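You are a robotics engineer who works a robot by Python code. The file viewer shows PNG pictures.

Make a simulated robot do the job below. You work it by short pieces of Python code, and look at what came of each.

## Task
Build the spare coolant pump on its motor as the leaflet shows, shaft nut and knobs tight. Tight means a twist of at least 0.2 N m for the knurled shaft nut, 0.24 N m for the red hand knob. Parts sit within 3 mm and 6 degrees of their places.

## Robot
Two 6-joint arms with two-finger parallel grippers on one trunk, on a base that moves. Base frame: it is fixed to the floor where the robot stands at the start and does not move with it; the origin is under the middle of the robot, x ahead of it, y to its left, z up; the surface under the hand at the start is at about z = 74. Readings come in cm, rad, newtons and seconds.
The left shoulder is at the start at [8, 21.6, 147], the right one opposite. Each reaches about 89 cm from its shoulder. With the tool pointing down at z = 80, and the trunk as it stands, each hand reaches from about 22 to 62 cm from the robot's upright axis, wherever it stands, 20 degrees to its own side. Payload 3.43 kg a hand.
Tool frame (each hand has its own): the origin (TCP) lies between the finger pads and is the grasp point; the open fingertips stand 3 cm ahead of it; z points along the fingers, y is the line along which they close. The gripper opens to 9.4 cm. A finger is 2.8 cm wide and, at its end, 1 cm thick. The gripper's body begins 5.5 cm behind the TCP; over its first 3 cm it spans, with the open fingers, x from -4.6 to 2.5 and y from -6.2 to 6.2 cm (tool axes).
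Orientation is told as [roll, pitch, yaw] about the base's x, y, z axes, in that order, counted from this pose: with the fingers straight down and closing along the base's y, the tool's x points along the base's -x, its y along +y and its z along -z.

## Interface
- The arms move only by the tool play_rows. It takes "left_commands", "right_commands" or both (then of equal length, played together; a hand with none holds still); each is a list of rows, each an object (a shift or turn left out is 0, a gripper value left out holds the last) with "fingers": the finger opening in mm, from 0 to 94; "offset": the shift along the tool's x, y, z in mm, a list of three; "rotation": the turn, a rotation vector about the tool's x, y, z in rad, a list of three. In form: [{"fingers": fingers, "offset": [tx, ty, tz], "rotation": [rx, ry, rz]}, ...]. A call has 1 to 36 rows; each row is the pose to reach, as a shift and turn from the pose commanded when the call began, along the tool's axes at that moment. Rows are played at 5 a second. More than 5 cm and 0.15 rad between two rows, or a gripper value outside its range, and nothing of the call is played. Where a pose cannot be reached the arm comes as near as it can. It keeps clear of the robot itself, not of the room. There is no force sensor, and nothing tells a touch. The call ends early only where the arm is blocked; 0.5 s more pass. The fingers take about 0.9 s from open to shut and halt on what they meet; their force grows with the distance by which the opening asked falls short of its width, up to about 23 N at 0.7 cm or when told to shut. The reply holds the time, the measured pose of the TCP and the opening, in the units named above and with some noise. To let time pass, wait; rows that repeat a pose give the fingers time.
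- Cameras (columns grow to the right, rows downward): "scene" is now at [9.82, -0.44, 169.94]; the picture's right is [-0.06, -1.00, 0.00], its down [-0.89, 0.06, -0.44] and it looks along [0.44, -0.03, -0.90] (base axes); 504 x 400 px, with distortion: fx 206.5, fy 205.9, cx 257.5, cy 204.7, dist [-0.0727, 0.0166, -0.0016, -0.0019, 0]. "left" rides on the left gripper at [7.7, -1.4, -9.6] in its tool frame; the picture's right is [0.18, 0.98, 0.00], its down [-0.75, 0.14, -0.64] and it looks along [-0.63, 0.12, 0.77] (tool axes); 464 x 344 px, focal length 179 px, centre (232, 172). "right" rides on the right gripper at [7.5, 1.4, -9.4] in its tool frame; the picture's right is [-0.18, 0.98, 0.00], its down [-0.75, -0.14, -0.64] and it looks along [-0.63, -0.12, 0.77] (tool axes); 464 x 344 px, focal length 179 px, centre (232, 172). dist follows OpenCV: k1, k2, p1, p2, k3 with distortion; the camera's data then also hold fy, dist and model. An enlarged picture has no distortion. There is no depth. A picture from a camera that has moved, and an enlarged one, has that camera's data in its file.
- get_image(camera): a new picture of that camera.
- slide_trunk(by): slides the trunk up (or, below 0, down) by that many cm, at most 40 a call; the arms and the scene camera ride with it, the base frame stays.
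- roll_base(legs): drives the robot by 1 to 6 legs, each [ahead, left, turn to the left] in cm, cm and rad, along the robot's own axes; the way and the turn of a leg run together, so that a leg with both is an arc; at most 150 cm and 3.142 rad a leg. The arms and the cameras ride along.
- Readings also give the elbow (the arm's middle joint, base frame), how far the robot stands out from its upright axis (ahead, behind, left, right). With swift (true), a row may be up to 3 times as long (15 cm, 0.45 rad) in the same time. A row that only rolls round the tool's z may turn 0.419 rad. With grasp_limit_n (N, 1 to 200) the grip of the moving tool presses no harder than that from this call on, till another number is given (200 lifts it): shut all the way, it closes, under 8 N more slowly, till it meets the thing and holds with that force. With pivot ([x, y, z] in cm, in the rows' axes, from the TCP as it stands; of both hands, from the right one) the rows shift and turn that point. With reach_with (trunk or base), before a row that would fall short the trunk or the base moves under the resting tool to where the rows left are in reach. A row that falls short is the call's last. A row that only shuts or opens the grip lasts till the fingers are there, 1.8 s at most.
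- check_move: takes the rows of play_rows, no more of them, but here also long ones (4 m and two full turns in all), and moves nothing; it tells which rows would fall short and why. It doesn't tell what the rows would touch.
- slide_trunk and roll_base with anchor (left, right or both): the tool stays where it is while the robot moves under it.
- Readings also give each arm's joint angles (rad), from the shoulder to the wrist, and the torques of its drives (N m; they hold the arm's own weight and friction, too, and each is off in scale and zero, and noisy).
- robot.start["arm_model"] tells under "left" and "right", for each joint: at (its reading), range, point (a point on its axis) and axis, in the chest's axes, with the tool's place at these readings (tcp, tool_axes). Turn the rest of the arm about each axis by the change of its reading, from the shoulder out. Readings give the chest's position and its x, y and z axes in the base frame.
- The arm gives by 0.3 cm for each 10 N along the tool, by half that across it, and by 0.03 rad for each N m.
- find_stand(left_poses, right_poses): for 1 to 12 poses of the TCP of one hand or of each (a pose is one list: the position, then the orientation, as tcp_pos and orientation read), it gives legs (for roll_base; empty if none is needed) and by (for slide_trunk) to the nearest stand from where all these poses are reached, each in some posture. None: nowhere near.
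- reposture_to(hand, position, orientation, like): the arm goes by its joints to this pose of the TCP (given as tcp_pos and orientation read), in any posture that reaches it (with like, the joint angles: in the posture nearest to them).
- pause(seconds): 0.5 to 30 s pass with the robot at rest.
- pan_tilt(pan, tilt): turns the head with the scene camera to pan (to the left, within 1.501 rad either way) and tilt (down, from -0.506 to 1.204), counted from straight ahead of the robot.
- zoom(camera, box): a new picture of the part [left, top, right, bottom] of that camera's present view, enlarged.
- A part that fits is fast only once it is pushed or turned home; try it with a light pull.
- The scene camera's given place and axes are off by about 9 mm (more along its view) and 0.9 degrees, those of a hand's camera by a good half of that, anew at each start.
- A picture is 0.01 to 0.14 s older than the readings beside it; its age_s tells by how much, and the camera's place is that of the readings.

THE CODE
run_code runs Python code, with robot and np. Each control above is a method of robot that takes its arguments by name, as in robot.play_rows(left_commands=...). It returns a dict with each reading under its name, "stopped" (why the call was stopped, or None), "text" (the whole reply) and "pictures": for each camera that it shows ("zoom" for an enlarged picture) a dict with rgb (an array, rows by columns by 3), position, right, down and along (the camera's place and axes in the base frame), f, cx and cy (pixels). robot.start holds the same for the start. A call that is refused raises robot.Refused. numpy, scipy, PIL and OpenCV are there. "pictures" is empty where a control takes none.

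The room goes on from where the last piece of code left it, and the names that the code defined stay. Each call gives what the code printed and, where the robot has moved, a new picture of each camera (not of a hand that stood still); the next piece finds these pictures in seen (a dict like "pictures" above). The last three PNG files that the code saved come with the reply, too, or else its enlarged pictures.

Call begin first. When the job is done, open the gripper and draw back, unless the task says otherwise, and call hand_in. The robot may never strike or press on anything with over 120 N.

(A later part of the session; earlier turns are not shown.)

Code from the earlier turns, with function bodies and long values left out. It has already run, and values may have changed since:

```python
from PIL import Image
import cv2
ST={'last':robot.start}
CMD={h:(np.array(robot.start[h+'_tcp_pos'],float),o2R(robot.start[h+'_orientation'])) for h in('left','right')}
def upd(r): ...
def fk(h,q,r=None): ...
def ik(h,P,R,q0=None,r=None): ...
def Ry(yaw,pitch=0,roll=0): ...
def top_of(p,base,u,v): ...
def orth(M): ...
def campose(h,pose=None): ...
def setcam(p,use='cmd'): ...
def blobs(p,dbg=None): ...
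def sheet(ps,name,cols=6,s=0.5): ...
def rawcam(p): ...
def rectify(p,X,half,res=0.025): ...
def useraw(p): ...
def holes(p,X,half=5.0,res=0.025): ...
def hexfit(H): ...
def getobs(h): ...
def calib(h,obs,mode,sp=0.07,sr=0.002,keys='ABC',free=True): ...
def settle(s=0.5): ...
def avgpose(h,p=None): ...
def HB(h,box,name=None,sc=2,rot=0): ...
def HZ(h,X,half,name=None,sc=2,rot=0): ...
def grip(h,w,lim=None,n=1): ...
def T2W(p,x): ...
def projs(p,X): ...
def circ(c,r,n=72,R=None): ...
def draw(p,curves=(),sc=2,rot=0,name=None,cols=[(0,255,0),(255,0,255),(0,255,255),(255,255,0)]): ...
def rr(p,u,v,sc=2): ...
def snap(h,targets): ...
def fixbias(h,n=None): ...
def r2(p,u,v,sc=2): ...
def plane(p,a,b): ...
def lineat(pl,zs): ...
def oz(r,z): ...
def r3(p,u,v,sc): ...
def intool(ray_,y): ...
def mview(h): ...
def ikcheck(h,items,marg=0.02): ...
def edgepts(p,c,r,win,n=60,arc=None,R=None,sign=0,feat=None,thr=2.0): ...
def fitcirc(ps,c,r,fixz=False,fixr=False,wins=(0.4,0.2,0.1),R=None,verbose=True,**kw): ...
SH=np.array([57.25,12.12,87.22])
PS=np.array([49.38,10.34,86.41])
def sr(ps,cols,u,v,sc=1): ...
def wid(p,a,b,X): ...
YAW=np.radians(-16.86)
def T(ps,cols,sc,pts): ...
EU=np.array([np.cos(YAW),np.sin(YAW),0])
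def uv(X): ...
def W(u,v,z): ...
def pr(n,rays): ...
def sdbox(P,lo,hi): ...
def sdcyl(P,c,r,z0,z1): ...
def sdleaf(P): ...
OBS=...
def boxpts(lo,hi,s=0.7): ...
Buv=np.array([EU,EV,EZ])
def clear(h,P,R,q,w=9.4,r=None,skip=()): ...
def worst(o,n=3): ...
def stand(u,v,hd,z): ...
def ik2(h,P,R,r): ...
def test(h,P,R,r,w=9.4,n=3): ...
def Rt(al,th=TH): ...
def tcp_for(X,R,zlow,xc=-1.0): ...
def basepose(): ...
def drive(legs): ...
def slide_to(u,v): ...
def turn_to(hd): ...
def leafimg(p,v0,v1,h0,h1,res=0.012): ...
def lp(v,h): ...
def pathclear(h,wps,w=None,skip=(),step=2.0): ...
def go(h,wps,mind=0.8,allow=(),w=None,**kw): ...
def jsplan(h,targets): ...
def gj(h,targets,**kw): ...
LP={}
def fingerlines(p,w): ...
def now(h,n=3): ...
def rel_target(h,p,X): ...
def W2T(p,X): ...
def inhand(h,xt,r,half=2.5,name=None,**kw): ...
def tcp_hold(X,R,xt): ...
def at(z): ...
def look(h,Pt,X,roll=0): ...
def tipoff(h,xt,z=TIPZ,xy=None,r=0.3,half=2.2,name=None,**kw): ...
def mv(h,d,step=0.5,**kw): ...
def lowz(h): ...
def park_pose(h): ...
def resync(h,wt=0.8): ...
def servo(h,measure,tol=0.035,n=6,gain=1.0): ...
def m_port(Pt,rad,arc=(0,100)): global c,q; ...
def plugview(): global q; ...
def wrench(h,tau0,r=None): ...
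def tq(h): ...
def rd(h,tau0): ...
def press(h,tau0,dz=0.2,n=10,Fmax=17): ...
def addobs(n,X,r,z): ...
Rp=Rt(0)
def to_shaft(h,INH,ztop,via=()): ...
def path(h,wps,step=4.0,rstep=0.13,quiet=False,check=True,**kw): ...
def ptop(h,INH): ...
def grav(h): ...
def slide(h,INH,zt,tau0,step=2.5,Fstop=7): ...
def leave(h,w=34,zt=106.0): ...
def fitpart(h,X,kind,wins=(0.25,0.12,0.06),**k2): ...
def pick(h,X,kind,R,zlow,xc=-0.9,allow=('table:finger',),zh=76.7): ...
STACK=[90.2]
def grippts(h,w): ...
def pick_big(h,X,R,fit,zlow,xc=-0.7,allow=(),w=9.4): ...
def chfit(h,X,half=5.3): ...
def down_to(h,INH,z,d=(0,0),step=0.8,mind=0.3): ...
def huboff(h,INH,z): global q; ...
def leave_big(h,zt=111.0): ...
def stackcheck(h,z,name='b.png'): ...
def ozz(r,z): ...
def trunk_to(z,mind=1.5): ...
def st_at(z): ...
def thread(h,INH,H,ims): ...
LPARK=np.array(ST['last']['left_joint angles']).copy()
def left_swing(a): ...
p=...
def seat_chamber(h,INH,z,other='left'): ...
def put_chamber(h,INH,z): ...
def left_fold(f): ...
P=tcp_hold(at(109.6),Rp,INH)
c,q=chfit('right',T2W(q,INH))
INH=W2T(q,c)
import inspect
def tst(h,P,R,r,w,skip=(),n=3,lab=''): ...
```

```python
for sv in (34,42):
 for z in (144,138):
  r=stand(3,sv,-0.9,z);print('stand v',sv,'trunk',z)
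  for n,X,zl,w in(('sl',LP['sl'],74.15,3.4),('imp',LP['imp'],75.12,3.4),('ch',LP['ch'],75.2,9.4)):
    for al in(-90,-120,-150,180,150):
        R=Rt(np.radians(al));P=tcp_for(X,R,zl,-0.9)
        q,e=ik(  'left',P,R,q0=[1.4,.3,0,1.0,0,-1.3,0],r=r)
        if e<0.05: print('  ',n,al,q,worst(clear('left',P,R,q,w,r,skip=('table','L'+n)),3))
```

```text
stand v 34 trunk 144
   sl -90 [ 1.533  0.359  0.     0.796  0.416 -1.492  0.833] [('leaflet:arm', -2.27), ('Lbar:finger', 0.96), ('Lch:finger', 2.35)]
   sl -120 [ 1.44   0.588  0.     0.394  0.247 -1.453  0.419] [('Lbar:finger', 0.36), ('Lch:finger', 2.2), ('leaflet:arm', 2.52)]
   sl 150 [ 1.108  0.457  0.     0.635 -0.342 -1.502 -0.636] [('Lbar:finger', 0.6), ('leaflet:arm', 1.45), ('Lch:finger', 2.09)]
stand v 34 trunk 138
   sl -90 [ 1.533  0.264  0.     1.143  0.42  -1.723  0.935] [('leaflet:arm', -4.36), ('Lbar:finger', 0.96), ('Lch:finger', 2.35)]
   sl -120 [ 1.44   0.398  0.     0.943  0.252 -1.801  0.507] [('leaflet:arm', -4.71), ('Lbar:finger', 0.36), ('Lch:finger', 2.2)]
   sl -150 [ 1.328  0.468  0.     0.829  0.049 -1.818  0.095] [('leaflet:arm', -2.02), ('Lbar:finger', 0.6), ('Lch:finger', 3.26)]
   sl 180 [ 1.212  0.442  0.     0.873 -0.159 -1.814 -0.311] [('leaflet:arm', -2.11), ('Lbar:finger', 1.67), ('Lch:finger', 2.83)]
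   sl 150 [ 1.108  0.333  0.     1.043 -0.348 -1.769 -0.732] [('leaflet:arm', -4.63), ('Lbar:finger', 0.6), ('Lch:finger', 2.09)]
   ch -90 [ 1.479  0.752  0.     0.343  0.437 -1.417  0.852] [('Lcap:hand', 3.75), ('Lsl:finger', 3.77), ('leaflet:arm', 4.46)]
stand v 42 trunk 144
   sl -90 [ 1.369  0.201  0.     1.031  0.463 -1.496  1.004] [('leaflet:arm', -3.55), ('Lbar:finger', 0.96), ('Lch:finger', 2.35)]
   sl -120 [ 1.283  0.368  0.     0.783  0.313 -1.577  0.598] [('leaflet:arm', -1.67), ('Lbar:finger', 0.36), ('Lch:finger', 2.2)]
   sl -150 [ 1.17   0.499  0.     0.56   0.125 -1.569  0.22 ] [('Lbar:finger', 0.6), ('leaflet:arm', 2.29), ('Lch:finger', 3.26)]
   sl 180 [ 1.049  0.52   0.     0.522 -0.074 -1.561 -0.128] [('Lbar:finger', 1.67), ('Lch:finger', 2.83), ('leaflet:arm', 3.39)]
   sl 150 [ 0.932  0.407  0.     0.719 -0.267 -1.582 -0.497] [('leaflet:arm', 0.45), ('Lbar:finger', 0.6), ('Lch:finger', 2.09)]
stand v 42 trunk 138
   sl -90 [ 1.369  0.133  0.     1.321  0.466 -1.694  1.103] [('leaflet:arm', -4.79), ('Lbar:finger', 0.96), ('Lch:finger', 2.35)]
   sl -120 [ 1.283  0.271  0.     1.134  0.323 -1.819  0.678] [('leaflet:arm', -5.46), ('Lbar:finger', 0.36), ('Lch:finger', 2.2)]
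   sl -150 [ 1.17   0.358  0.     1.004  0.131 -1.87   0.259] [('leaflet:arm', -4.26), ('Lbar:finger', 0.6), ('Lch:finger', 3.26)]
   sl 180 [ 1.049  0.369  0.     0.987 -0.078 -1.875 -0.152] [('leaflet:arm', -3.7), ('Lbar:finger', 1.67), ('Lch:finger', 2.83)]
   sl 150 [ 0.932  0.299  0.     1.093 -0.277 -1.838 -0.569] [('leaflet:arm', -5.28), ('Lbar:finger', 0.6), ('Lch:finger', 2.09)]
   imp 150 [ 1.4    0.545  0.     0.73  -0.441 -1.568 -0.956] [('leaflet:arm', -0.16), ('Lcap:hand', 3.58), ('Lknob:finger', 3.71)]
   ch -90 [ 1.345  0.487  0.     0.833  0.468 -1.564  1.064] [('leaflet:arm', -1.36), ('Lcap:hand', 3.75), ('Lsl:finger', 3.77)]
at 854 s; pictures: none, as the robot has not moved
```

```python
import time
def armclr(h,q,r):
    _,_,pts=fk(h,q,r);S=[];rad=[]
    for a,b,ra in((pts[1],pts[3],6.0),(pts[3],pts[4],5.2),(pts[4],pts[5],4.2)):
        for t in np.linspace(0,1,12):S.append(a+(b-a)*t);rad.append(ra)
    S=np.array(S)@Buv.T;rad=np.array(rad)
    return min((OBS[n](S)-rad).min() for n in('leaflet','wall','rodL','rodR'))
t0=time.time()
res={}
for n,X,zl in(('sl',LP['sl'],74.15),('imp',LP['imp'],75.12),('ch',LP['ch'],75.2)):
  L=[]
  for sv in (34,42,50,58,66):
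    for z in (150.37,147,144,141):
      r=stand(3,sv,-0.9,z)
      for al in(-60,-90,-120,-150,180,150,120):
        R=Rt(np.radians(al));P=tcp_for(X,R,zl,-0.9)
        wr=P-20.5*R[:,2];sh=fk('left',np.zeros(7),r)[2][1]
        if np.linalg.norm(wr-sh)>67.5: continue
        q,e=ik('left',P,R,q0=[1.2,.3,0,1.0,0,-1.3,0],r=r)
        if e<0.05 and q[3]>0.45 and q[0]<1.8: L.append((round(armclr('left',q,r),1),sv,z,al,q))
  L.sort(key=lambda x:-x[0]);res[n]=L;print(n)
  for l in L[:12]: print('  ',l)
print(time.time()-t0)
```

```text
sl
   (np.float64(2.7), 50, 144, 180, array([ 0.877,  0.486,  0.   ,  0.583,  0.011, -1.593,  0.02 ]))
   (np.float64(2.3), 42, 144, -150, array([ 1.17 ,  0.499,  0.   ,  0.56 ,  0.125, -1.569,  0.22 ]))
   (np.float64(2.3), 66, 141, 180, array([ 0.547,  0.553,  0.   ,  0.575,  0.174, -1.624,  0.319]))
   (np.float64(2.0), 66, 144, -150, array([ 0.647,  0.486,  0.   ,  0.584,  0.36 , -1.467,  0.666]))
   (np.float64(1.6), 34, 141, -150, array([ 1.328,  0.548,  0.   ,  0.586,  0.048, -1.655,  0.087]))
   (np.float64(1.4), 34, 144, 150, array([ 1.108,  0.457,  0.   ,  0.635, -0.342, -1.502, -0.636]))
   (np.float64(1.4), 34, 141, 180, array([ 1.212,  0.511,  0.   ,  0.652, -0.155, -1.664, -0.287]))
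   (np.float64(0.9), 50, 144, 150, array([ 0.755,  0.43 ,  0.   ,  0.681, -0.186, -1.603, -0.338]))
   (np.float64(0.6), 50, 147, 120, array([ 0.647,  0.377,  0.   ,  0.654, -0.369, -1.426, -0.666]))
   (np.float64(0.6), 50, 144, -150, array([ 0.998,  0.416,  0.   ,  0.703,  0.208, -1.603,  0.381]))
   (np.float64(0.6), 58, 144, -150, array([ 0.82 ,  0.413,  0.   ,  0.709,  0.287, -1.566,  0.537]))
   (np.float64(0.4), 42, 144, 150, array([ 0.932,  0.407,  0.   ,  0.719, -0.267, -1.582, -0.497]))
imp
   (np.float64(2.8), 66, 144, 180, array([ 1.029,  0.482,  0.   ,  0.627, -0.065, -1.629, -0.116]))
   (np.float64(1.7), 66, 147, -120, array([ 1.263,  0.429,  0.   ,  0.604,  0.323, -1.46 ,  0.578]))
   (np.float64(1.7), 66, 144, -150, array([ 1.151,  0.459,  0.   ,  0.667,  0.135, -1.633,  0.246]))
   (np.float64(1.1), 58, 144, -120, array([ 1.421,  0.506,  0.   ,  0.585,  0.253, -1.555,  0.462]))
   (np.float64(1.0), 58, 144, 150, array([ 1.088,  0.426,  0.   ,  0.723, -0.333, -1.562, -0.638]))
   (np.float64(1.0), 66, 150.37, -90, array([ 1.347,  0.337,  0.   ,  0.624,  0.496, -1.246,  0.894]))
   (np.float64(0.9), 50, 147, 120, array([ 1.197,  0.378,  0.   ,  0.691, -0.54 , -1.247, -1.122]))
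   (np.float64(0.9), 58, 141, -150, array([ 1.309,  0.505,  0.   ,  0.695,  0.057, -1.721,  0.108]))
   (np.float64(0.9), 58, 141, 180, array([ 1.194,  0.48 ,  0.   ,  0.74 , -0.147, -1.723, -0.278]))
   (np.float64(0.4), 58, 147, -90, array([ 1.514,  0.407,  0.   ,  0.643,  0.428, -1.388,  0.805]))
   (np.float64(0.3), 66, 144, 150, array([ 0.913,  0.389,  0.   ,  0.784, -0.259, -1.631, -0.491]))
   (np.float64(0.2), 34, 141, 120, array([ 1.508,  0.556,  0.   ,  0.605, -0.57 , -1.177, -1.428]))
ch
   (np.float64(3.0), 58, 150.37, -60, array([ 1.003,  0.363,  0.   ,  0.584,  0.664, -0.834,  1.564]))
   (np.float64(3.0), 66, 150.37, -60, array([ 0.802,  0.362,  0.   ,  0.586,  0.651, -0.735,  1.747]))
   (np.float64(2.6), 50, 144, -90, array([ 1.192,  0.498,  0.   ,  0.603,  0.519, -1.303,  1.087]))
   (np.float64(2.1), 42, 141, -90, array([ 1.345,  0.561,  0.   ,  0.599,  0.474, -1.422,  0.992]))
   (np.float64(0.8), 58, 144, -90, array([ 1.023,  0.411,  0.   ,  0.751,  0.545, -1.278,  1.257]))
   (np.float64(0.6), 66, 144, -90, array([ 0.846,  0.398,  0.   ,  0.772,  0.565, -1.2  ,  1.407]))
   (np.float64(-0.1), 50, 147, -60, array([ 1.196,  0.314,  0.   ,  0.796,  0.591, -1.063,  1.517]))
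   (np.float64(-0.7), 58, 147, -60, array([ 1.003,  0.251,  0.   ,  0.891,  0.576, -0.993,  1.707]))
   (np.float64(-0.7), 66, 147, -60, array([ 0.802,  0.25 ,  0.   ,  0.892,  0.547, -0.896,  1.898]))
   (np.float64(-0.9), 50, 141, -90, array([ 1.192,  0.416,  0.   ,  0.848,  0.503, -1.446,  1.169]))
   (np.float64(-1.6), 34, 141, -60, array([ 1.516,  0.482,  0.   ,  0.739,  0.54 , -1.314,  1.313]))
   (np.float64(-1.6), 42, 144, -60, array([ 1.369,  0.365,  0.   ,  0.825,  0.561, -1.216,  1.419]))
3.7229878902435303
at 854 s; pictures: none, as the robot has not moved
```

```python
P,R=park_pose('right')
go('right',[(CMD['right'][0]+[0,0,3]-5*EU,None)],step=3,mind=1.5,quiet=True)
gj('right',[(P,R)],mind=2)
r=upd(robot.pan_tilt(pan=1.45,tilt=1.1));p1=robot.get_image(camera='scene')['pictures']['scene']
r=upd(robot.pan_tilt(pan=1.45,tilt=0.6));p2=robot.get_image(camera='scene')['pictures']['scene']
def overlay_grid(p,z,us,vs,sc=2):
    im=cv2.resize(p['rgb'],None,fx=sc,fy=sc,interpolation=cv2.INTER_CUBIC)
    for u_ in us:
        for v_ in vs:
            d=W(u_,v_,z)-p['position'];zz=d@p['along']
            if zz<5: continue
            x,y=d@p['right']/zz,d@p['down']/zz;r2_=x*x+y*y
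            if r2_>2.5: continue
            k=1-0.0727*r2_+0.0166*r2_**2
            a=(int((257.5+206.5*x*k)*sc),int((204.7+205.9*y*k)*sc))
            cv2.circle(im,a,2,(255,255,0),-1);cv2.putText(im,'%d,%d'%(u_,v_),(a[0]+3,a[1]-3),0,0.33,(255,255,0),1)
    return im
Image.fromarray(overlay_grid(p1,0,range(-80,100,30),range(60,220,30))).save('a.png')
Image.fromarray(overlay_grid(p2,0,range(-80,100,30),range(60,220,30))).save('b.png')
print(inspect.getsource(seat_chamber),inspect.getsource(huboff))
```

```text
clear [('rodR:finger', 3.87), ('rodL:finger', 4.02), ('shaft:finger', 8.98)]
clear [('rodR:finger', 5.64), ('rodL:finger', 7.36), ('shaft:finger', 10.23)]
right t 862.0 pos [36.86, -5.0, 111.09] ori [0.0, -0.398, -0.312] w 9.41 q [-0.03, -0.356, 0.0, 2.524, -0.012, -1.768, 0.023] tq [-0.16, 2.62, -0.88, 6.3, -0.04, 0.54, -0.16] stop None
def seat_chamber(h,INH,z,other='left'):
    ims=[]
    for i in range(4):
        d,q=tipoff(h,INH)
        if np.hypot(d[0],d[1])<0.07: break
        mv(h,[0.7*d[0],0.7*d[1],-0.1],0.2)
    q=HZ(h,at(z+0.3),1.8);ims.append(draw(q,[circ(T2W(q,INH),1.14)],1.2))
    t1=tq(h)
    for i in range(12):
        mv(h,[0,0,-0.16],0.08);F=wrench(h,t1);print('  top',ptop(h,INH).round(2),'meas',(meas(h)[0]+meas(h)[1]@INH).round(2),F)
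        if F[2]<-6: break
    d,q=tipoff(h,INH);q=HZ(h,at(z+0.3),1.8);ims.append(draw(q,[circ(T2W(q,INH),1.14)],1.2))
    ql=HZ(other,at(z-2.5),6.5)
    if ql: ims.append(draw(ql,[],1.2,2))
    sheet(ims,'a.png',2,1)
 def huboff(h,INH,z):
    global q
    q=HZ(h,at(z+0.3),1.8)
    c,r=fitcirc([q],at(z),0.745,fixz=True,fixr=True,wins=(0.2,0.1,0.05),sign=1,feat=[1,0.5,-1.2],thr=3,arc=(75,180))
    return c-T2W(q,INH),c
at 865 s; pictures: scene, right, a.png, b.png
```

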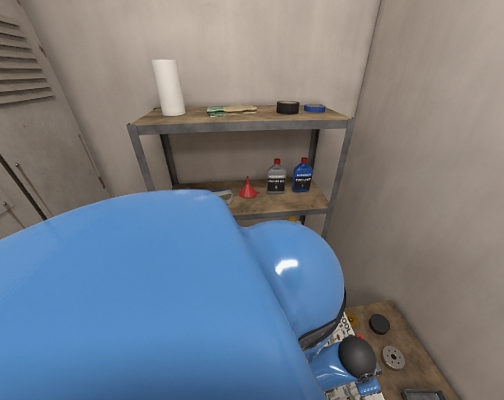

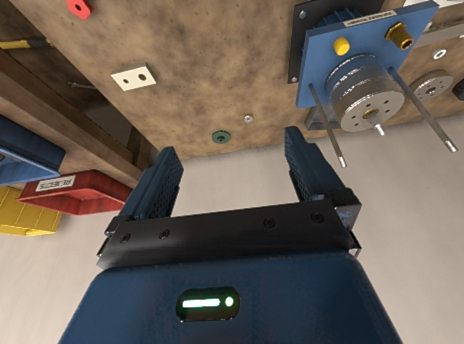

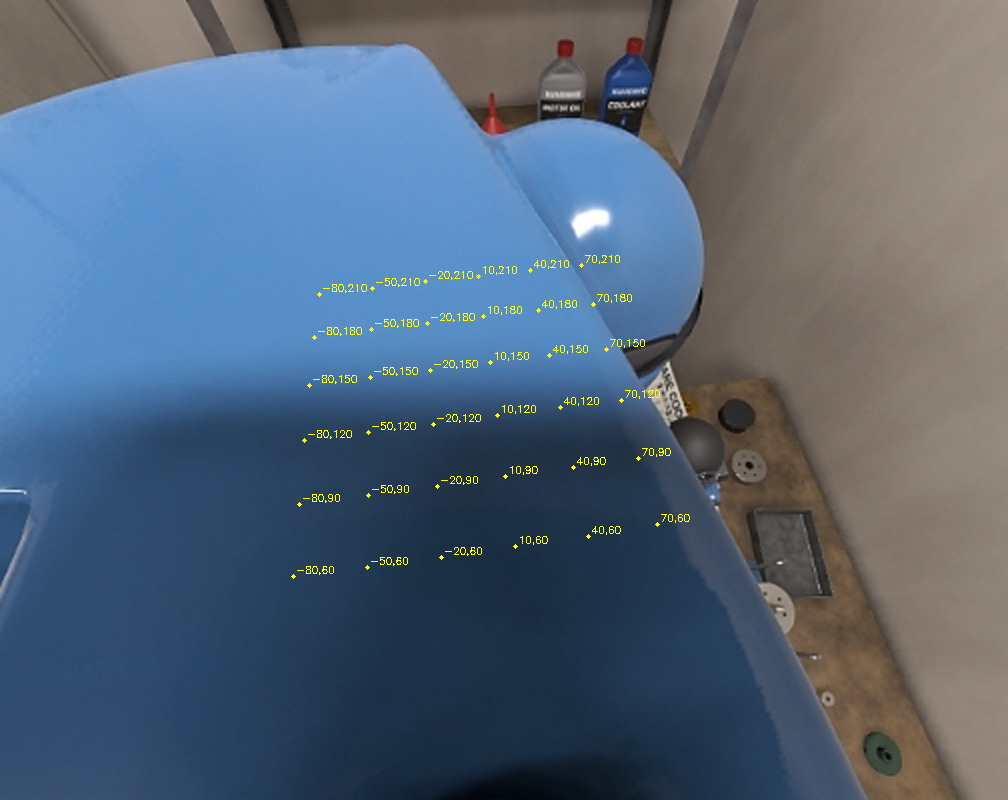

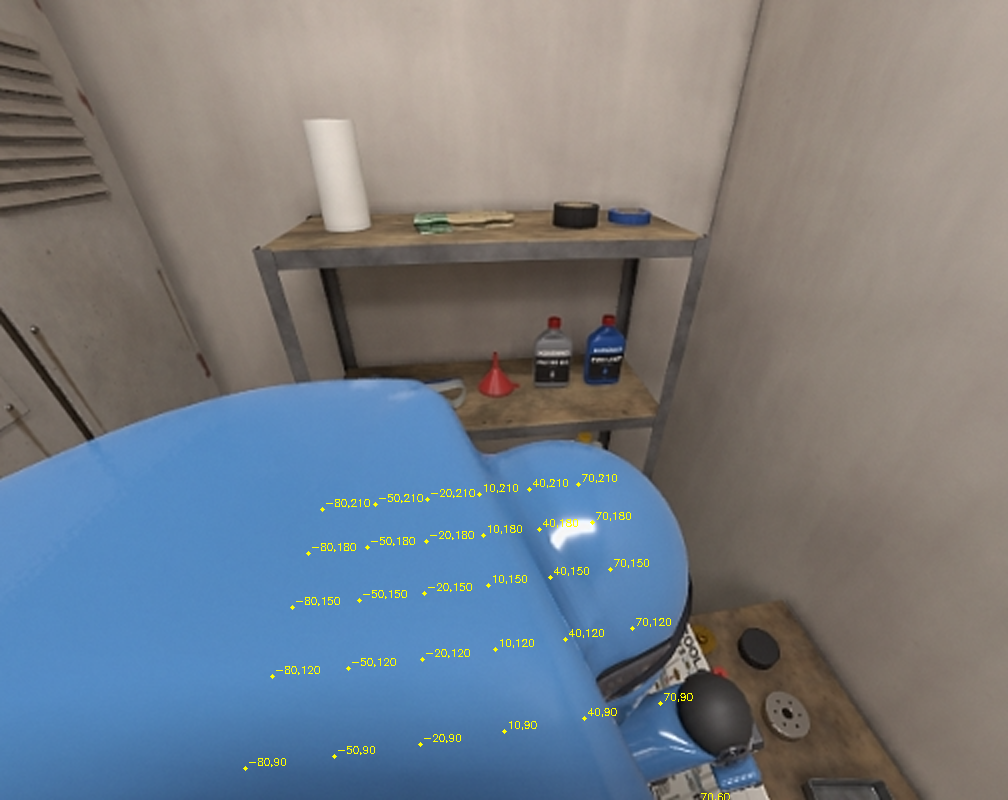

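```python
r=upd(robot.pan_tilt(pan=0.0,tilt=1.1));p1=robot.get_image(camera='scene')['pictures']['scene']
Image.fromarray(overlay_grid(p1,0,range(-20,100,30),range(60,220,30))).save('a.png')
q_=LPARK.copy();q_[0]=1.6
P,R,_=fk('left',q_);print(uv(P));gj('left',[(P,orth(R))],mind=3)
p=HB('left',[0,0,464,344])
def grid_h(p,z,us,vs,sc=2,rot=2):
    im=np.ascontiguousarray(np.rot90(cv2.resize(p['rgb'],None,fx=sc,fy=sc,interpolation=cv2.INTER_CUBIC),rot))
    for u_ in us:
        for v_ in vs:
            X=W(u_,v_,z)
            if (X-p['position'])@p['along']<5: continue
            a=projs(p,X[None])[0]*sc
            if rot==2: a=np.array([464*sc,344*sc])-a
            a=tuple(int(x) for x in a)
            cv2.circle(im,a,2,(255,255,0),-1);cv2.putText(im,'%d,%d'%(u_,v_),(a[0]+3,a[1]-3),0,0.33,(255,255,0),1)
    return im
Image.fromarray(grid_h(p,0,range(-80,100,20),range(0,220,20))).save('b.png')
```

```text
[ 10.24  76.15 110.87]
clear [('leaflet:finger', 9.68), ('rodL:finger', 16.32), ('leaflet:hand', 17.77)]
Traceback (most recent call last):
  File "code123", line 4, in <module>
    P,R,_=fk('left',q_);print(uv(P));gj('left',[(P,orth(R))],mind=3)
                                     ~~^^^^^^^^^^^^^^^^^^^^^^^^^^^^^
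  File "code43", line 19, in gj
    wps,q=jsplan(h,targets);kw.setdefault('step',4.6);kw.setdefault('rstep',0.145);return go(h,wps,**kw)
                                                                                          ~~^^^^^^^^^^^^
  File "code41", line 15, in go
    return path(h,wps,**kw)
  File "code85", line 13, in path
    if 'every row is in reach' not in t: raise RuntimeError(t)
                                         ^^^^^^^^^^^^^^^^^^^^^
RuntimeError: left hand would fall short: row 5, 6, 7, 8, 9, 10, 11, 12, 13, 14, 15 (row 5: the arm would meet the robot's body; short by 2.8 cm and 0.105 rad; no clear posture reaches the last pose from here; it does with the base -7.1 cm ahead and -7.1 to the left; with reach_with the robot looks for a place from which the rows are in reach)
at 867 s; pictures: scene, a.png
```

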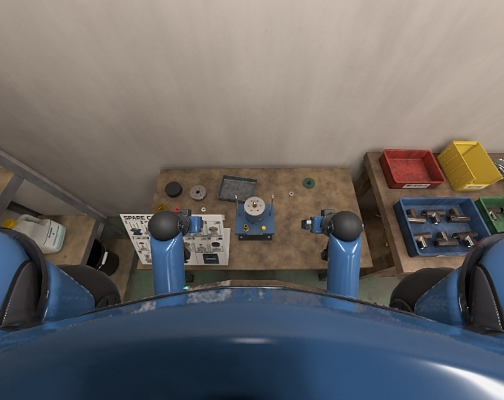

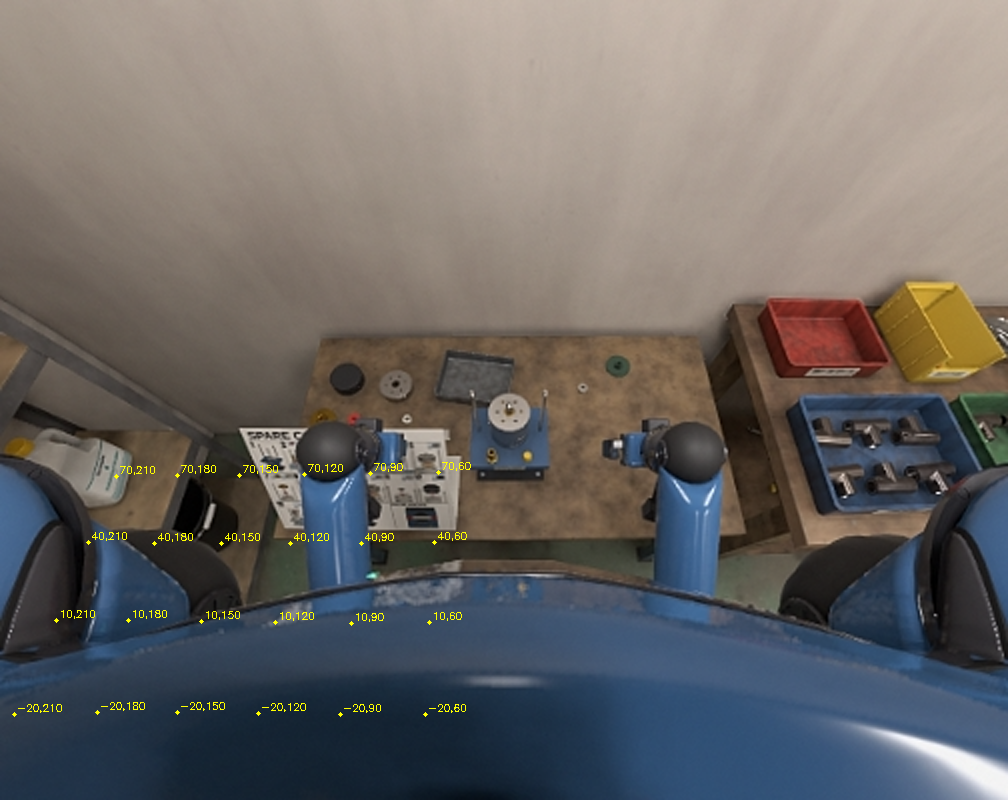

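```python
def grid_h(p,z,us,vs,sc=2,rot=2):
    im=np.ascontiguousarray(np.rot90(cv2.resize(p['rgb'],None,fx=sc,fy=sc,interpolation=cv2.INTER_CUBIC),rot))
    for u_ in us:
        for v_ in vs:
            X=W(u_,v_,z)
            if (X-p['position'])@p['along']<5: continue
            a=projs(p,X[None])[0]*sc
            if rot==2: a=np.array([464*sc,344*sc])-a
            a=tuple(int(x) for x in a)
            cv2.circle(im,a,2,(255,255,0),-1);cv2.putText(im,'%d,%d'%(u_,v_),(a[0]+3,a[1]-3),0,0.33,(255,255,0),1)
    return im
qa=np.array([0.3,0.15,0,2.1,0,-1.9,0]);qb=np.array([1.75,0.15,0,2.0,0,-1.98,0])
tg=[]
for q_ in(qa,qb):
    P,R,_=fk('left',q_);print(uv(P));tg.append((P,orth(R)))
gj('left',tg,mind=3)
p=HB('left',[0,0,464,344])
Image.fromarray(grid_h(p,0,range(-80,100,20),range(0,220,20))).save('b.png')
```

```text
[ 52.01  61.04 112.96]
[  4.09  89.85 109.23]
clear [('leaflet:finger', 6.53), ('rodL:finger', 14.54), ('leaflet:hand', 14.61)]
left t 872.6 pos [30.01, 84.84, 109.25] ori [-0.005, -0.173, 1.435] w 3.83 q [1.751, 0.152, 0.0, 2.002, 0.005, -1.979, 0.002] tq [0.18, 10.95, -0.81, 6.04, -0.16, 0.26, 0.04] stop None
at 873 s; pictures: scene, left, b.png
```

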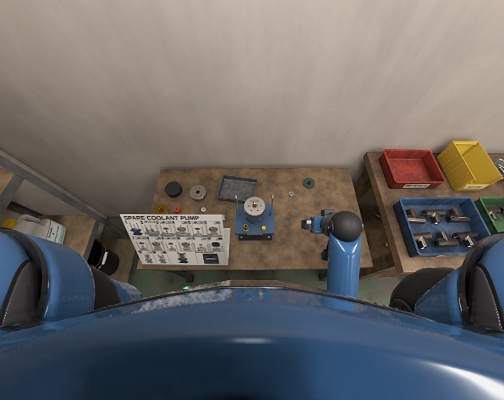

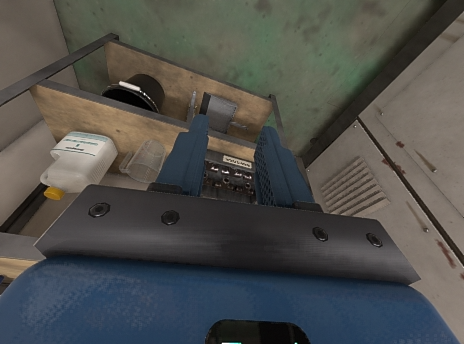

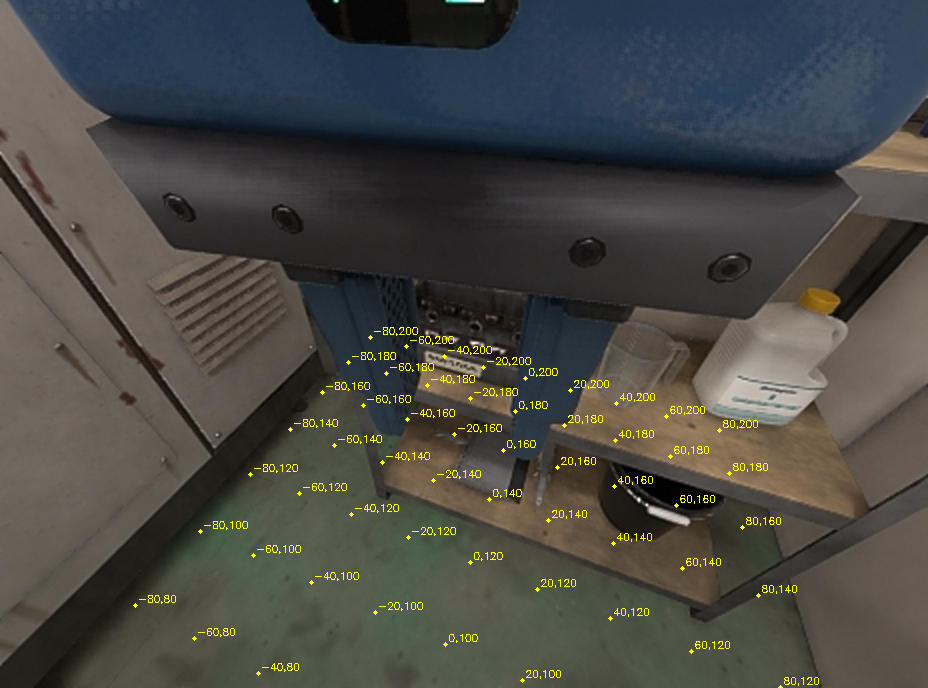

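```python
tg=[]
for q_ in(qa,LPARK):
    P,R,_=fk('left',q_);tg.append((P,orth(R)))
gj('left',tg,mind=3)
def search(X,zl,svs,als,zs,su=3,hd=-0.9,q3min=0.42,n=6,h='left'):
    L=[]
    for sv in svs:
        for z in zs:
            r=stand(su,sv,hd,z);sh=fk(h,np.zeros(7),r)[2][1]
            for al in als:
                R=Rt(np.radians(al));P=tcp_for(X,R,zl,-0.9)
                dd=np.linalg.norm(P-20.5*R[:,2]-sh)
                if dd>67.8 or dd<62: continue
                q,e=ik(h,P,R,q0=[1.0,.3,0,1.0,0,-1.3,0],r=r)
                if e<0.05 and q[3]>q3min and abs(q[0])<1.8: L.append((float(round(armclr(h,q,r),1)),sv,float(z),al,q))
    L.sort(key=lambda x:-x[0])
    for l in L[:n]: print('  ',l)
    return L
for n,X,zl in(('sl',LP['sl'],74.15),('imp',LP['imp'],75.12),('ch',LP['ch'],75.2),('cap',W(72.2,73.3,78),75.5)):
    print(n);search(X,zl,(60,),range(-180,180,15),np.arange(134,150.5,1.0),n=8)
```

```text
clear [('leaflet:finger', 6.61), ('rodL:finger', 14.53), ('leaflet:hand', 14.67)]
left t 877.9 pos [50.13, 35.96, 110.66] ori [0.012, -0.408, -0.323] w 3.83 q [0.007, -0.374, 0.0, 2.519, -0.009, -1.738, -0.012] tq [0.92, 1.19, -0.7, 6.58, -0.01, 0.38, -0.03] stop None
sl
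   (3.4, 60, 143.0, 165, array([ 0.606,  0.553,  0.   ,  0.5  ,  0.016, -1.577,  0.028]))
   (3.0, 60, 144.0, -165, array([ 0.723,  0.509,  0.   ,  0.542,  0.214, -1.534,  0.378]))
   (2.9, 60, 143.0, -180, array([ 0.665,  0.525,  0.   ,  0.552,  0.116, -1.588,  0.206]))
   (2.5, 60, 143.0, 150, array([ 0.546,  0.538,  0.   ,  0.528, -0.085, -1.583, -0.148]))
   (2.4, 60, 149.0, -120, array([ 0.862,  0.398,  0.   ,  0.536,  0.487, -1.237,  0.852]))
   (2.3, 60, 144.0, 135, array([ 0.488,  0.536,  0.   ,  0.492, -0.184, -1.523, -0.318]))
   (2.3, 60, 147.0, -135, array([ 0.823,  0.437,  0.   ,  0.552,  0.398, -1.365,  0.705]))
   (2.1, 60, 145.0, -150, array([ 0.776,  0.461,  0.   ,  0.589,  0.307, -1.486,  0.553]))
imp
   (4.4, 60, 144.0, -180, array([ 1.154,  0.559,  0.   ,  0.488, -0.126, -1.557, -0.219]))
   (3.8, 60, 150.0, 120, array([ 0.962,  0.418,  0.   ,  0.501, -0.498, -1.214, -0.862]))
   (3.6, 60, 148.0, 135, array([ 0.999,  0.458,  0.   ,  0.513, -0.409, -1.341, -0.715]))
   (3.4, 60, 146.0, 150, array([ 1.045,  0.484,  0.   ,  0.547, -0.317, -1.462, -0.564]))
   (3.2, 60, 143.0, -165, array([ 1.212,  0.539,  0.   ,  0.563, -0.026, -1.625, -0.045]))
   (2.8, 60, 143.0, -180, array([ 1.154,  0.512,  0.   ,  0.612, -0.126, -1.633, -0.229]))
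   (2.8, 60, 144.0, 165, array([ 1.097,  0.49 ,  0.   ,  0.613, -0.224, -1.58 , -0.407]))
   (2.5, 60, 143.0, -150, array([ 1.271,  0.529,  0.   ,  0.58 ,  0.076, -1.628,  0.136]))
ch
   (5.5, 60, 141.0, -120, array([ 0.941,  0.607,  0.   ,  0.514,  0.44 , -1.435,  0.876]))
   (5.1, 60, 138.0, -135, array([ 0.907,  0.644,  0.   ,  0.553,  0.359, -1.587,  0.713]))
   (4.7, 60, 136.0, -150, array([ 0.865,  0.702,  0.   ,  0.514,  0.269, -1.668,  0.523]))
   (4.6, 60, 134.0, 150, array([ 0.669,  0.744,  0.   ,  0.503, -0.147, -1.75 , -0.281]))
   (3.8, 60, 140.0, -120, array([ 0.941,  0.567,  0.   ,  0.625,  0.437, -1.499,  0.906]))
   (3.8, 60, 149.0, -75, array([ 0.975,  0.445,  0.   ,  0.497,  0.65 , -0.947,  1.368]))
   (3.7, 60, 140.0, 105, array([ 0.542,  0.605,  0.   ,  0.555, -0.421, -1.492, -0.846]))
   (3.6, 60, 134.0, -165, array([ 0.818,  0.726,  0.   ,  0.538,  0.172, -1.759,  0.333]))
cap
   (5.4, 60, 136.0, -120, array([ 1.188,  0.72 ,  0.   ,  0.49 ,  0.351, -1.605,  0.7  ]))
   (4.7, 60, 138.0, 120, array([ 0.837,  0.632,  0.   ,  0.587, -0.43 , -1.532, -0.898]))
   (4.4, 60, 141.0, 105, array([ 0.812,  0.57 ,  0.   ,  0.594, -0.498, -1.385, -1.072]))
   (3.8, 60, 144.0, 90, array([ 0.799,  0.51 ,  0.   ,  0.592, -0.559, -1.217, -1.241]))
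   (3.7, 60, 135.0, 135, array([ 0.871,  0.685,  0.   ,  0.591, -0.352, -1.668, -0.721]))
   (3.7, 60, 138.0, -105, array([ 1.222,  0.629,  0.   ,  0.592,  0.43 , -1.533,  0.902]))
   (3.5, 60, 147.0, 75, array([ 0.8  ,  0.466,  0.   ,  0.555, -0.617, -1.022, -1.404]))
   (3.2, 60, 135.0, -120, array([ 1.188,  0.683,  0.   ,  0.595,  0.353, -1.668,  0.724]))
at 878 s; pictures: scene, left
```

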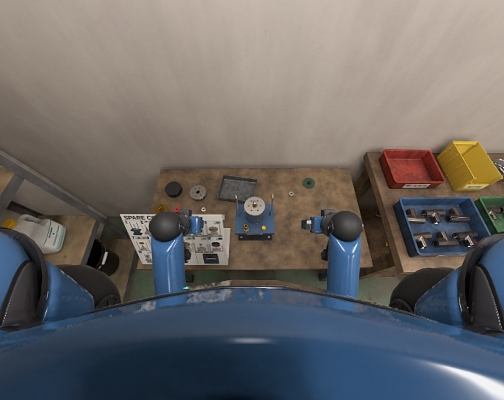

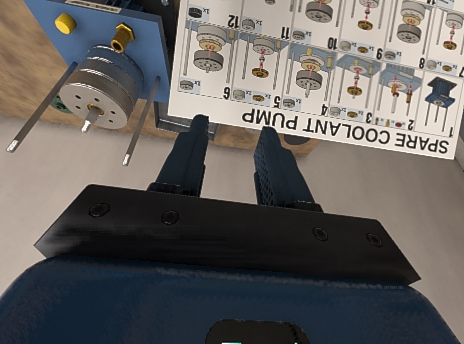

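```python
fixbias('left',2);fixbias('right',2)
slide_to(2.5,60); turn_to(-0.9)
for h in CMD: resync(h);print(now(h))
print(ST['last']['stands out'],uv(fk('left',np.zeros(7))[2][1]))
```

```text
bias left 2 [ 0.0697  0.1089 -0.096   0.0029 -0.0064 -0.0018] [0.037 0.065 0.117 0.001 0.001 0.002]
bias right 2 [ 0.1455  0.0971 -0.0844  0.0005  0.0021  0.0002] [0.054 0.113 0.174 0.    0.    0.005]
left meas-cmd [ 0.17  0.12 -0.15] [-0.0002  0.0023 -0.001 ]
right meas-cmd [ 0.18 -0.07  0.09] [-0.0011 -0.0008  0.0024]
base [19.75  56.78  -0.319] [ 2.43 60.07  0.  ] -0.025 None
left meas-cmd [ 0.1   0.12 -0.08] [-0.0006  0.0018 -0.0004]
right meas-cmd [ 0.11 -0.01  0.13] [-0.0029 -0.0013  0.0038]
base [19.8   56.89  -1.195] [ 2.45 60.19  0.  ] -0.901 None
[('leaflet:finger', 6.97), ('rodL:finger', 12.31), ('leaflet:hand', 14.33)]
[('plate:finger', 35.32), ('stack:finger', 35.69), ('plug:finger', 35.83)]
[37.6, 39.9, 35.5, 36.1] [ 24.27  67.41 150.45]
at 884 s; pictures: scene, right, left
```

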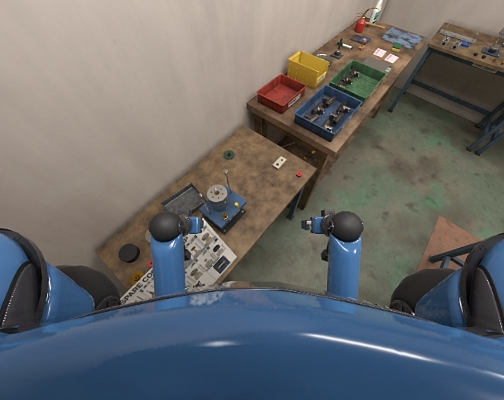

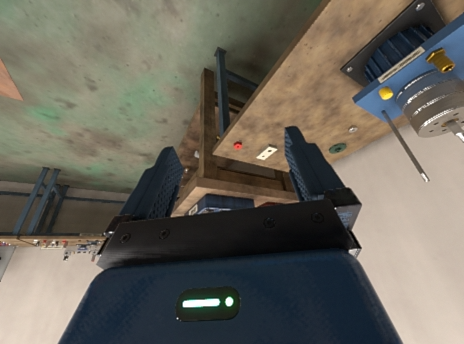

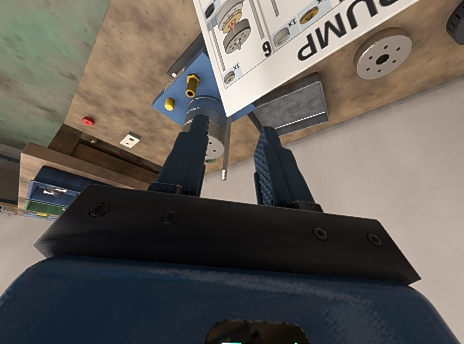

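```python
Pv=W(38,6,108);Rv=look('right',Pv,W(50,45,98));test('right',Pv,Rv,ST['last'])
RA=Ry(YAW-0.45,-0.35);PA=W(55,54,114);test('left',PA,RA,ST['last'],3.4)
RB=Ry(YAW-0.2,-0.05);PB=W(62,58,104);test('left',PB,RB,ST['last'],3.4)
r143=stand(2.45,60.19,-0.901,143)
for z,pt in((97,-0.05),(92,0.3),(88,0.52),(82,0.52),(77.45,0.52)):
    test('left',W(60.9,56.1,z),Ry(YAW,pt),r143,3.4,5)
```

```text
[ 38.   6. 108.] [-0.087  1.081  0.     0.218  0.551 -1.632 -2.143] 0.43 [('rodR:finger', 15.17), ('stack:finger', 20.44), ('rodR:hand', 21.09)]
   [ 55.  54. 114.] [ 0.498 -0.076  0.     2.407  0.018 -1.982 -0.039] 0.0 [('leaflet:finger', 12.52), ('leaflet:arm', 15.86), ('rodL:finger', 16.6)]
   [ 62.  58. 104.] [ 0.654  0.102  0.     1.892 -0.002 -1.945  0.044] 0.0 [('leaflet:arm', 10.11), ('nipple:finger', 10.55), ('leaflet:hand', 14.12)]
   [60.9 56.1 97. ] [ 0.595  0.091  0.     1.92  -0.016 -1.964  0.299] 0.0 [('nipple:finger', 3.55), ('leaflet:arm', 3.59), ('leaflet:hand', 8.04), ('nipple:hand', 12.1), ('leaflet:finger', 12.78)]
   [60.9 56.1 92. ] [ 0.643  0.236  0.     1.51   0.085 -2.007  0.285] 1.53 [('nipple:finger', -0.58), ('leaflet:arm', 0.79), ('nipple:hand', 6.43), ('leaflet:hand', 9.87), ('leaflet:finger', 11.26)]
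   [60.9 56.1 88. ] [ 0.665  0.38   0.     1.131  0.13  -2.007  0.262] 0.87 [('nipple:finger', -0.77), ('leaflet:arm', 1.77), ('nipple:hand', 2.42), ('Lch:finger', 9.17), ('Lsl:finger', 9.72)]
   [60.9 56.1 82. ] [ 0.666  0.427  0.     0.883  0.12  -1.816  0.234] 0.0 [('nipple:hand', -0.88), ('nipple:finger', -0.78), ('leaflet:arm', 1.39), ('Lsl:finger', 3.76), ('table:finger', 4.7)]
   [60.9  56.1  77.45] [ 0.666  0.562  0.     0.485  0.116 -1.555  0.203] 0.0 [('nipple:hand', -0.14), ('table:finger', 0.15), ('Lsl:finger', 0.58), ('Lbar:finger', 1.7), ('Lch:finger', 2.82)]
at 884 s; pictures: none, as the robot has not moved
```

```python
G=np.array([[u_,v_,z] for u_ in np.arange(20,95,0.5) for v_ in np.arange(-30,90,0.5) for z in (74.6,87,90,95,100,104)])
for n,f in OBS.items():
    d=f(G);m=G[d<0]
    print(n,(m.min(0),m.max(0)) if len(m) else None)
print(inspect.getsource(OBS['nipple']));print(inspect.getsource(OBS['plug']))
```

```text
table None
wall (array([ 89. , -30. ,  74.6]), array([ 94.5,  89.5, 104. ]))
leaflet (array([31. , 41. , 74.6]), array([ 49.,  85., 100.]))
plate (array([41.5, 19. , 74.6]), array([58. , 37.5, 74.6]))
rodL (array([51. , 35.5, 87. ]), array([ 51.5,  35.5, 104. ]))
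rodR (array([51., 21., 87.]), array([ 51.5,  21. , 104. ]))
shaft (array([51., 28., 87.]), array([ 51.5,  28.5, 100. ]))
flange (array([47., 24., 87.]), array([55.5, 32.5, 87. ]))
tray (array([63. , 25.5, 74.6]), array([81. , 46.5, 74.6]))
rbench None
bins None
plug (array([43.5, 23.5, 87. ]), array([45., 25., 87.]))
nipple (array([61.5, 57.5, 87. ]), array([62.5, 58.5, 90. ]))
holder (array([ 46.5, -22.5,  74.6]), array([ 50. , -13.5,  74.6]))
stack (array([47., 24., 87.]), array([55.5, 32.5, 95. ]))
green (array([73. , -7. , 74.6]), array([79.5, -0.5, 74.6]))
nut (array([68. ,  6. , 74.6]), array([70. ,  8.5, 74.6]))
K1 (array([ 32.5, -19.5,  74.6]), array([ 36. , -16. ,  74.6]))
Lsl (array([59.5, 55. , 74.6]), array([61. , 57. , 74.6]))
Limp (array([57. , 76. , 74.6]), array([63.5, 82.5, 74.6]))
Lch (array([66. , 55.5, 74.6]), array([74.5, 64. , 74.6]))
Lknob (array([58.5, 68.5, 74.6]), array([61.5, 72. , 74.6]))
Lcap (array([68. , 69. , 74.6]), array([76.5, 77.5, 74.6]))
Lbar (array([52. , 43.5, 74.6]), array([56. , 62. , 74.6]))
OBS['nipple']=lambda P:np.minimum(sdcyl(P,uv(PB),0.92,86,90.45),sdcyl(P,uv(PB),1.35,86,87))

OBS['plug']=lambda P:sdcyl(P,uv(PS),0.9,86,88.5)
at 884 s; pictures: none, as the robot has not moved
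```

```python
print(uv(PS),uv(SH))
_pl=uv(PS).copy();_ni=np.array([_pl[0],2*28.2-_pl[1],_pl[2]])
OBS['nipple']=lambda P,c=_ni:np.minimum(sdcyl(P,c,1.0,86,90.45),sdcyl(P,c,1.45,86,87))
OBS['plug']=lambda P,c=_pl:sdcyl(P,c,0.9,86,88.5)
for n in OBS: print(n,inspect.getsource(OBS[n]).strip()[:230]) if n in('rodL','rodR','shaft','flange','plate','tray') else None
Pv=W(33,9,110);Rv=look('right',Pv,W(50,45,98));test('right',Pv,Rv,ST['last'])
gj('right',[(Pv,Rv)],mind=3)
LA=(W(55,54,114),Ry(YAW-0.45,-0.4));LB=(W(62,60,104),Ry(YAW-0.1,-0.05))
gj('left',[LA,LB],mind=3);grip('left',94);settle()
p=HB('left',[0,0,464,344],'a.png',2,2)
```

```text
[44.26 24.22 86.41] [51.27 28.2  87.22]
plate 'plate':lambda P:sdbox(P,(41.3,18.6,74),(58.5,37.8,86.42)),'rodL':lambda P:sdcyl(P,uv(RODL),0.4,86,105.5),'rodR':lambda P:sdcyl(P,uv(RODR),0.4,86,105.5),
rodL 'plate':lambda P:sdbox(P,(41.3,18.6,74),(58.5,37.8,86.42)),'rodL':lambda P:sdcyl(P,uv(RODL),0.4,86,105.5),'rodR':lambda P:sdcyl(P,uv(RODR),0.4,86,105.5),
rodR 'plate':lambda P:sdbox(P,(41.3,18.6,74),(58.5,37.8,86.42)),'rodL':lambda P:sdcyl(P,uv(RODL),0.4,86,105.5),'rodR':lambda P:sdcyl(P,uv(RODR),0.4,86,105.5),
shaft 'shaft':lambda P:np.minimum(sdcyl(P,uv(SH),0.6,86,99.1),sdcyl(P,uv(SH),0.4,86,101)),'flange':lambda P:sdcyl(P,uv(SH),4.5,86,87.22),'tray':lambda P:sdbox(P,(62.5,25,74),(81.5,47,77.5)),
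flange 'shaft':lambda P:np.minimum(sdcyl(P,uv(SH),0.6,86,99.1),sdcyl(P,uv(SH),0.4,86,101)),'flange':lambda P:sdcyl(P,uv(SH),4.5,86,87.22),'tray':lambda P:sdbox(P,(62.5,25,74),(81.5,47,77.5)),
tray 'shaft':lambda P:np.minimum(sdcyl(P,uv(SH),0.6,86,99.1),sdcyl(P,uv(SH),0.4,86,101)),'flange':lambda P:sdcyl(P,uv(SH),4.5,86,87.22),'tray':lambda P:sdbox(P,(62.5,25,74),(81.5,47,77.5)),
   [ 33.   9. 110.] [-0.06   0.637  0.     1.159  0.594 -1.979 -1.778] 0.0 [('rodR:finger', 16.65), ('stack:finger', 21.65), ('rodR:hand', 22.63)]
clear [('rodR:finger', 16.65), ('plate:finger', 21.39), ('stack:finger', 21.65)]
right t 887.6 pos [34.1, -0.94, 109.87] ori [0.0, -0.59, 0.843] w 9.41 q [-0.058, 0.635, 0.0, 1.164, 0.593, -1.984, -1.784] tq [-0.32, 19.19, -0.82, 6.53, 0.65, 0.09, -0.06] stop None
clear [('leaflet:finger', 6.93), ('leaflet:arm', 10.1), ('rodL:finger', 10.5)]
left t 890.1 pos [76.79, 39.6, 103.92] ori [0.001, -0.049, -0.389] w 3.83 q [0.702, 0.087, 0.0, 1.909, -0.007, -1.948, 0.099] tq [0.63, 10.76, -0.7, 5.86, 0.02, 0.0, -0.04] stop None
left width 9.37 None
at 892 s; pictures: scene, right, left, a.png
```

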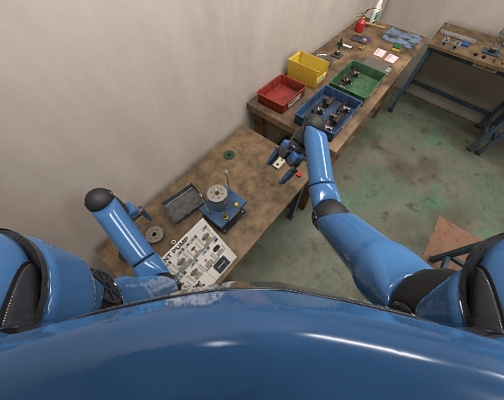

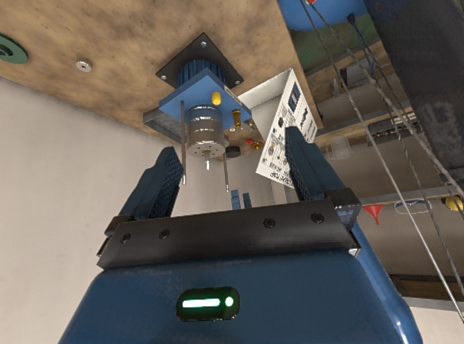

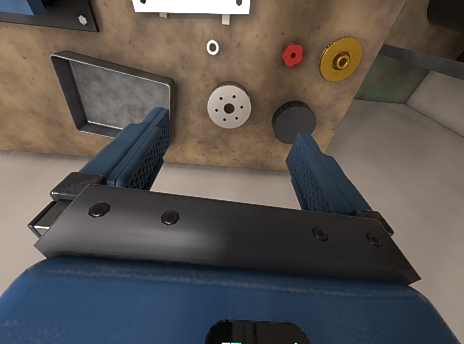

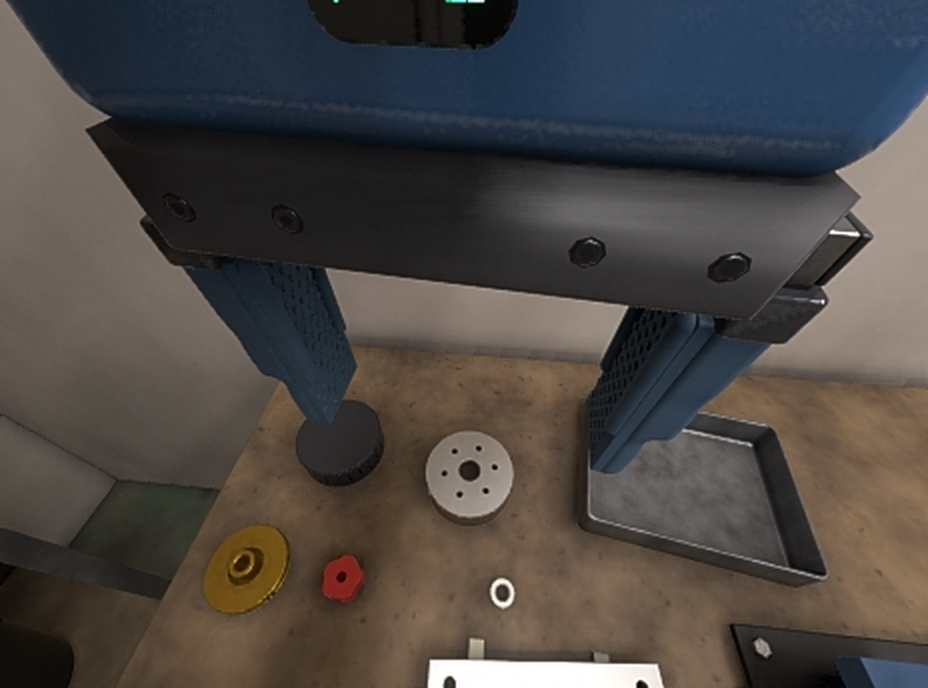

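```python
Rv=look('right',Pv,W(47,50,112));go('right',[(Pv,Rv)],mind=3)
R180=Rt(np.pi)
gj('left',[(W(61.5,57,96),Ry(YAW,0.15)),(W(60.9,56.1,87.6),R180)],mind=2.5,step=3);settle()
fixbias('left',2)
p=HB('left',[0,0,464,344],None);ims=[draw(p,[],1.2,2)]
pr_=HZ('right',W(46,58,104),16);ims.append(draw(pr_,[],1.2,2))
sheet(ims,'a.png',2,1);print(now('left'))
```

```text
clear [('rodR:finger', 16.06), ('stack:finger', 21.46), ('shaft:finger', 22.7)]
right t 892.6 pos [34.23, -1.0, 109.8] ori [-0.004, -0.931, 0.953] w 9.41 q [0.005, 0.798, 0.0, 0.71, 0.826, -1.983, -1.993] tq [-0.58, 21.33, -0.7, 5.95, 0.69, -0.18, -0.15] stop None
clear [('leaflet:arm', 6.59), ('tray:finger', 7.84), ('Lch:finger', 8.85)]
left t 896.2 pos [74.65, 36.02, 87.65] ori [0.005, 0.52, -0.288] w 9.37 q [0.663, 0.463, 0.0, 0.764, 0.115, -1.735, 0.23] tq [0.79, 15.51, -0.69, 4.8, 0.04, -0.63, -0.02] stop None
bias left 2 [ 0.0749  0.0778 -0.015   0.0022 -0.0021  0.0045] [0.022 0.083 0.065 0.001 0.003 0.001]
[('tray:finger', 7.84), ('leaflet:arm', 7.94), ('Lch:finger', 8.83)]
at 897 s; pictures: scene, right, left, a.png
```

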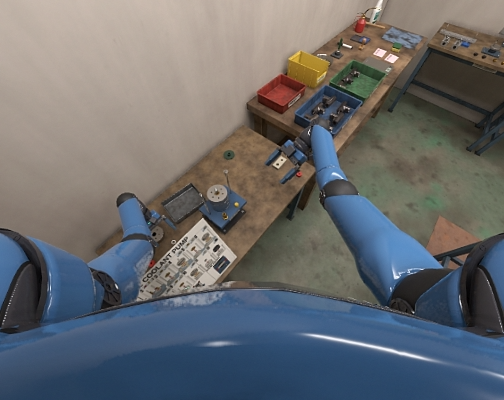

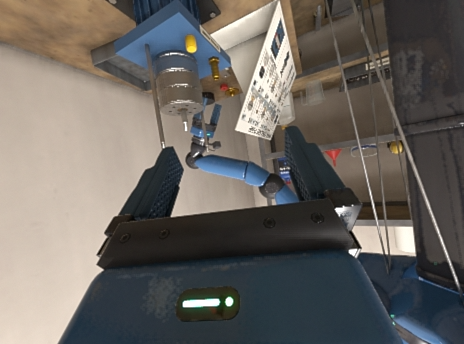

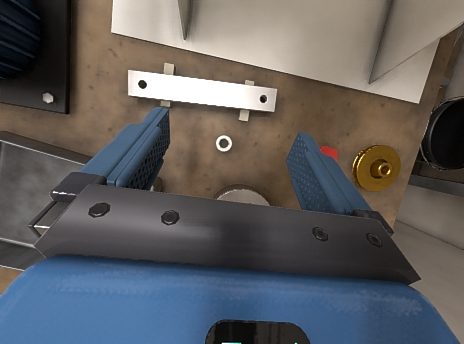

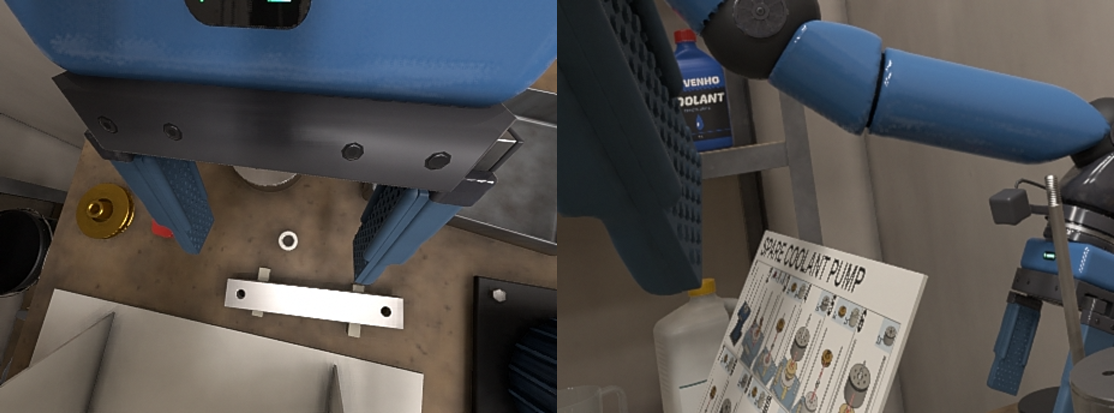

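```python
X=LP['sl'].copy();X[2]=74.97
cS,q=fitpart('left',X,'sleeve',wins=(0.5,0.3,0.15,0.06));print(uv(cS))
pbar1=HZ('left',W(54,52.8,75.3),7.5,'b.png',2,2)
grip('left',34)
trunk_to(143.2,mind=1.2);settle();print(now('left',5),now('right'))
pr_=HZ('right',W(46,58,102),14);sheet([draw(q,[circ(cS,1.05)],1.2),draw(pr_,[],1.2,2)],'a.png',2,1)
```

```text
c [73.856 36.157 74.97 ] r 1.051 n 60 mad 0.002 inl 1.0
[60.19 56.02 74.97]
left width 3.37 None
chest [19.87, 56.9, 143.34] [-76.4, 7.6] None
[('Lsl:finger', 2.18), ('leaflet:arm', 2.19), ('table:finger', 3.11), ('Lbar:finger', 3.57), ('Lch:finger', 4.3)] [('rodR:finger', 15.6), ('plate:finger', 16.92), ('stack:finger', 18.01)]
at 901 s; pictures: scene, right, left, b.png, a.png
```

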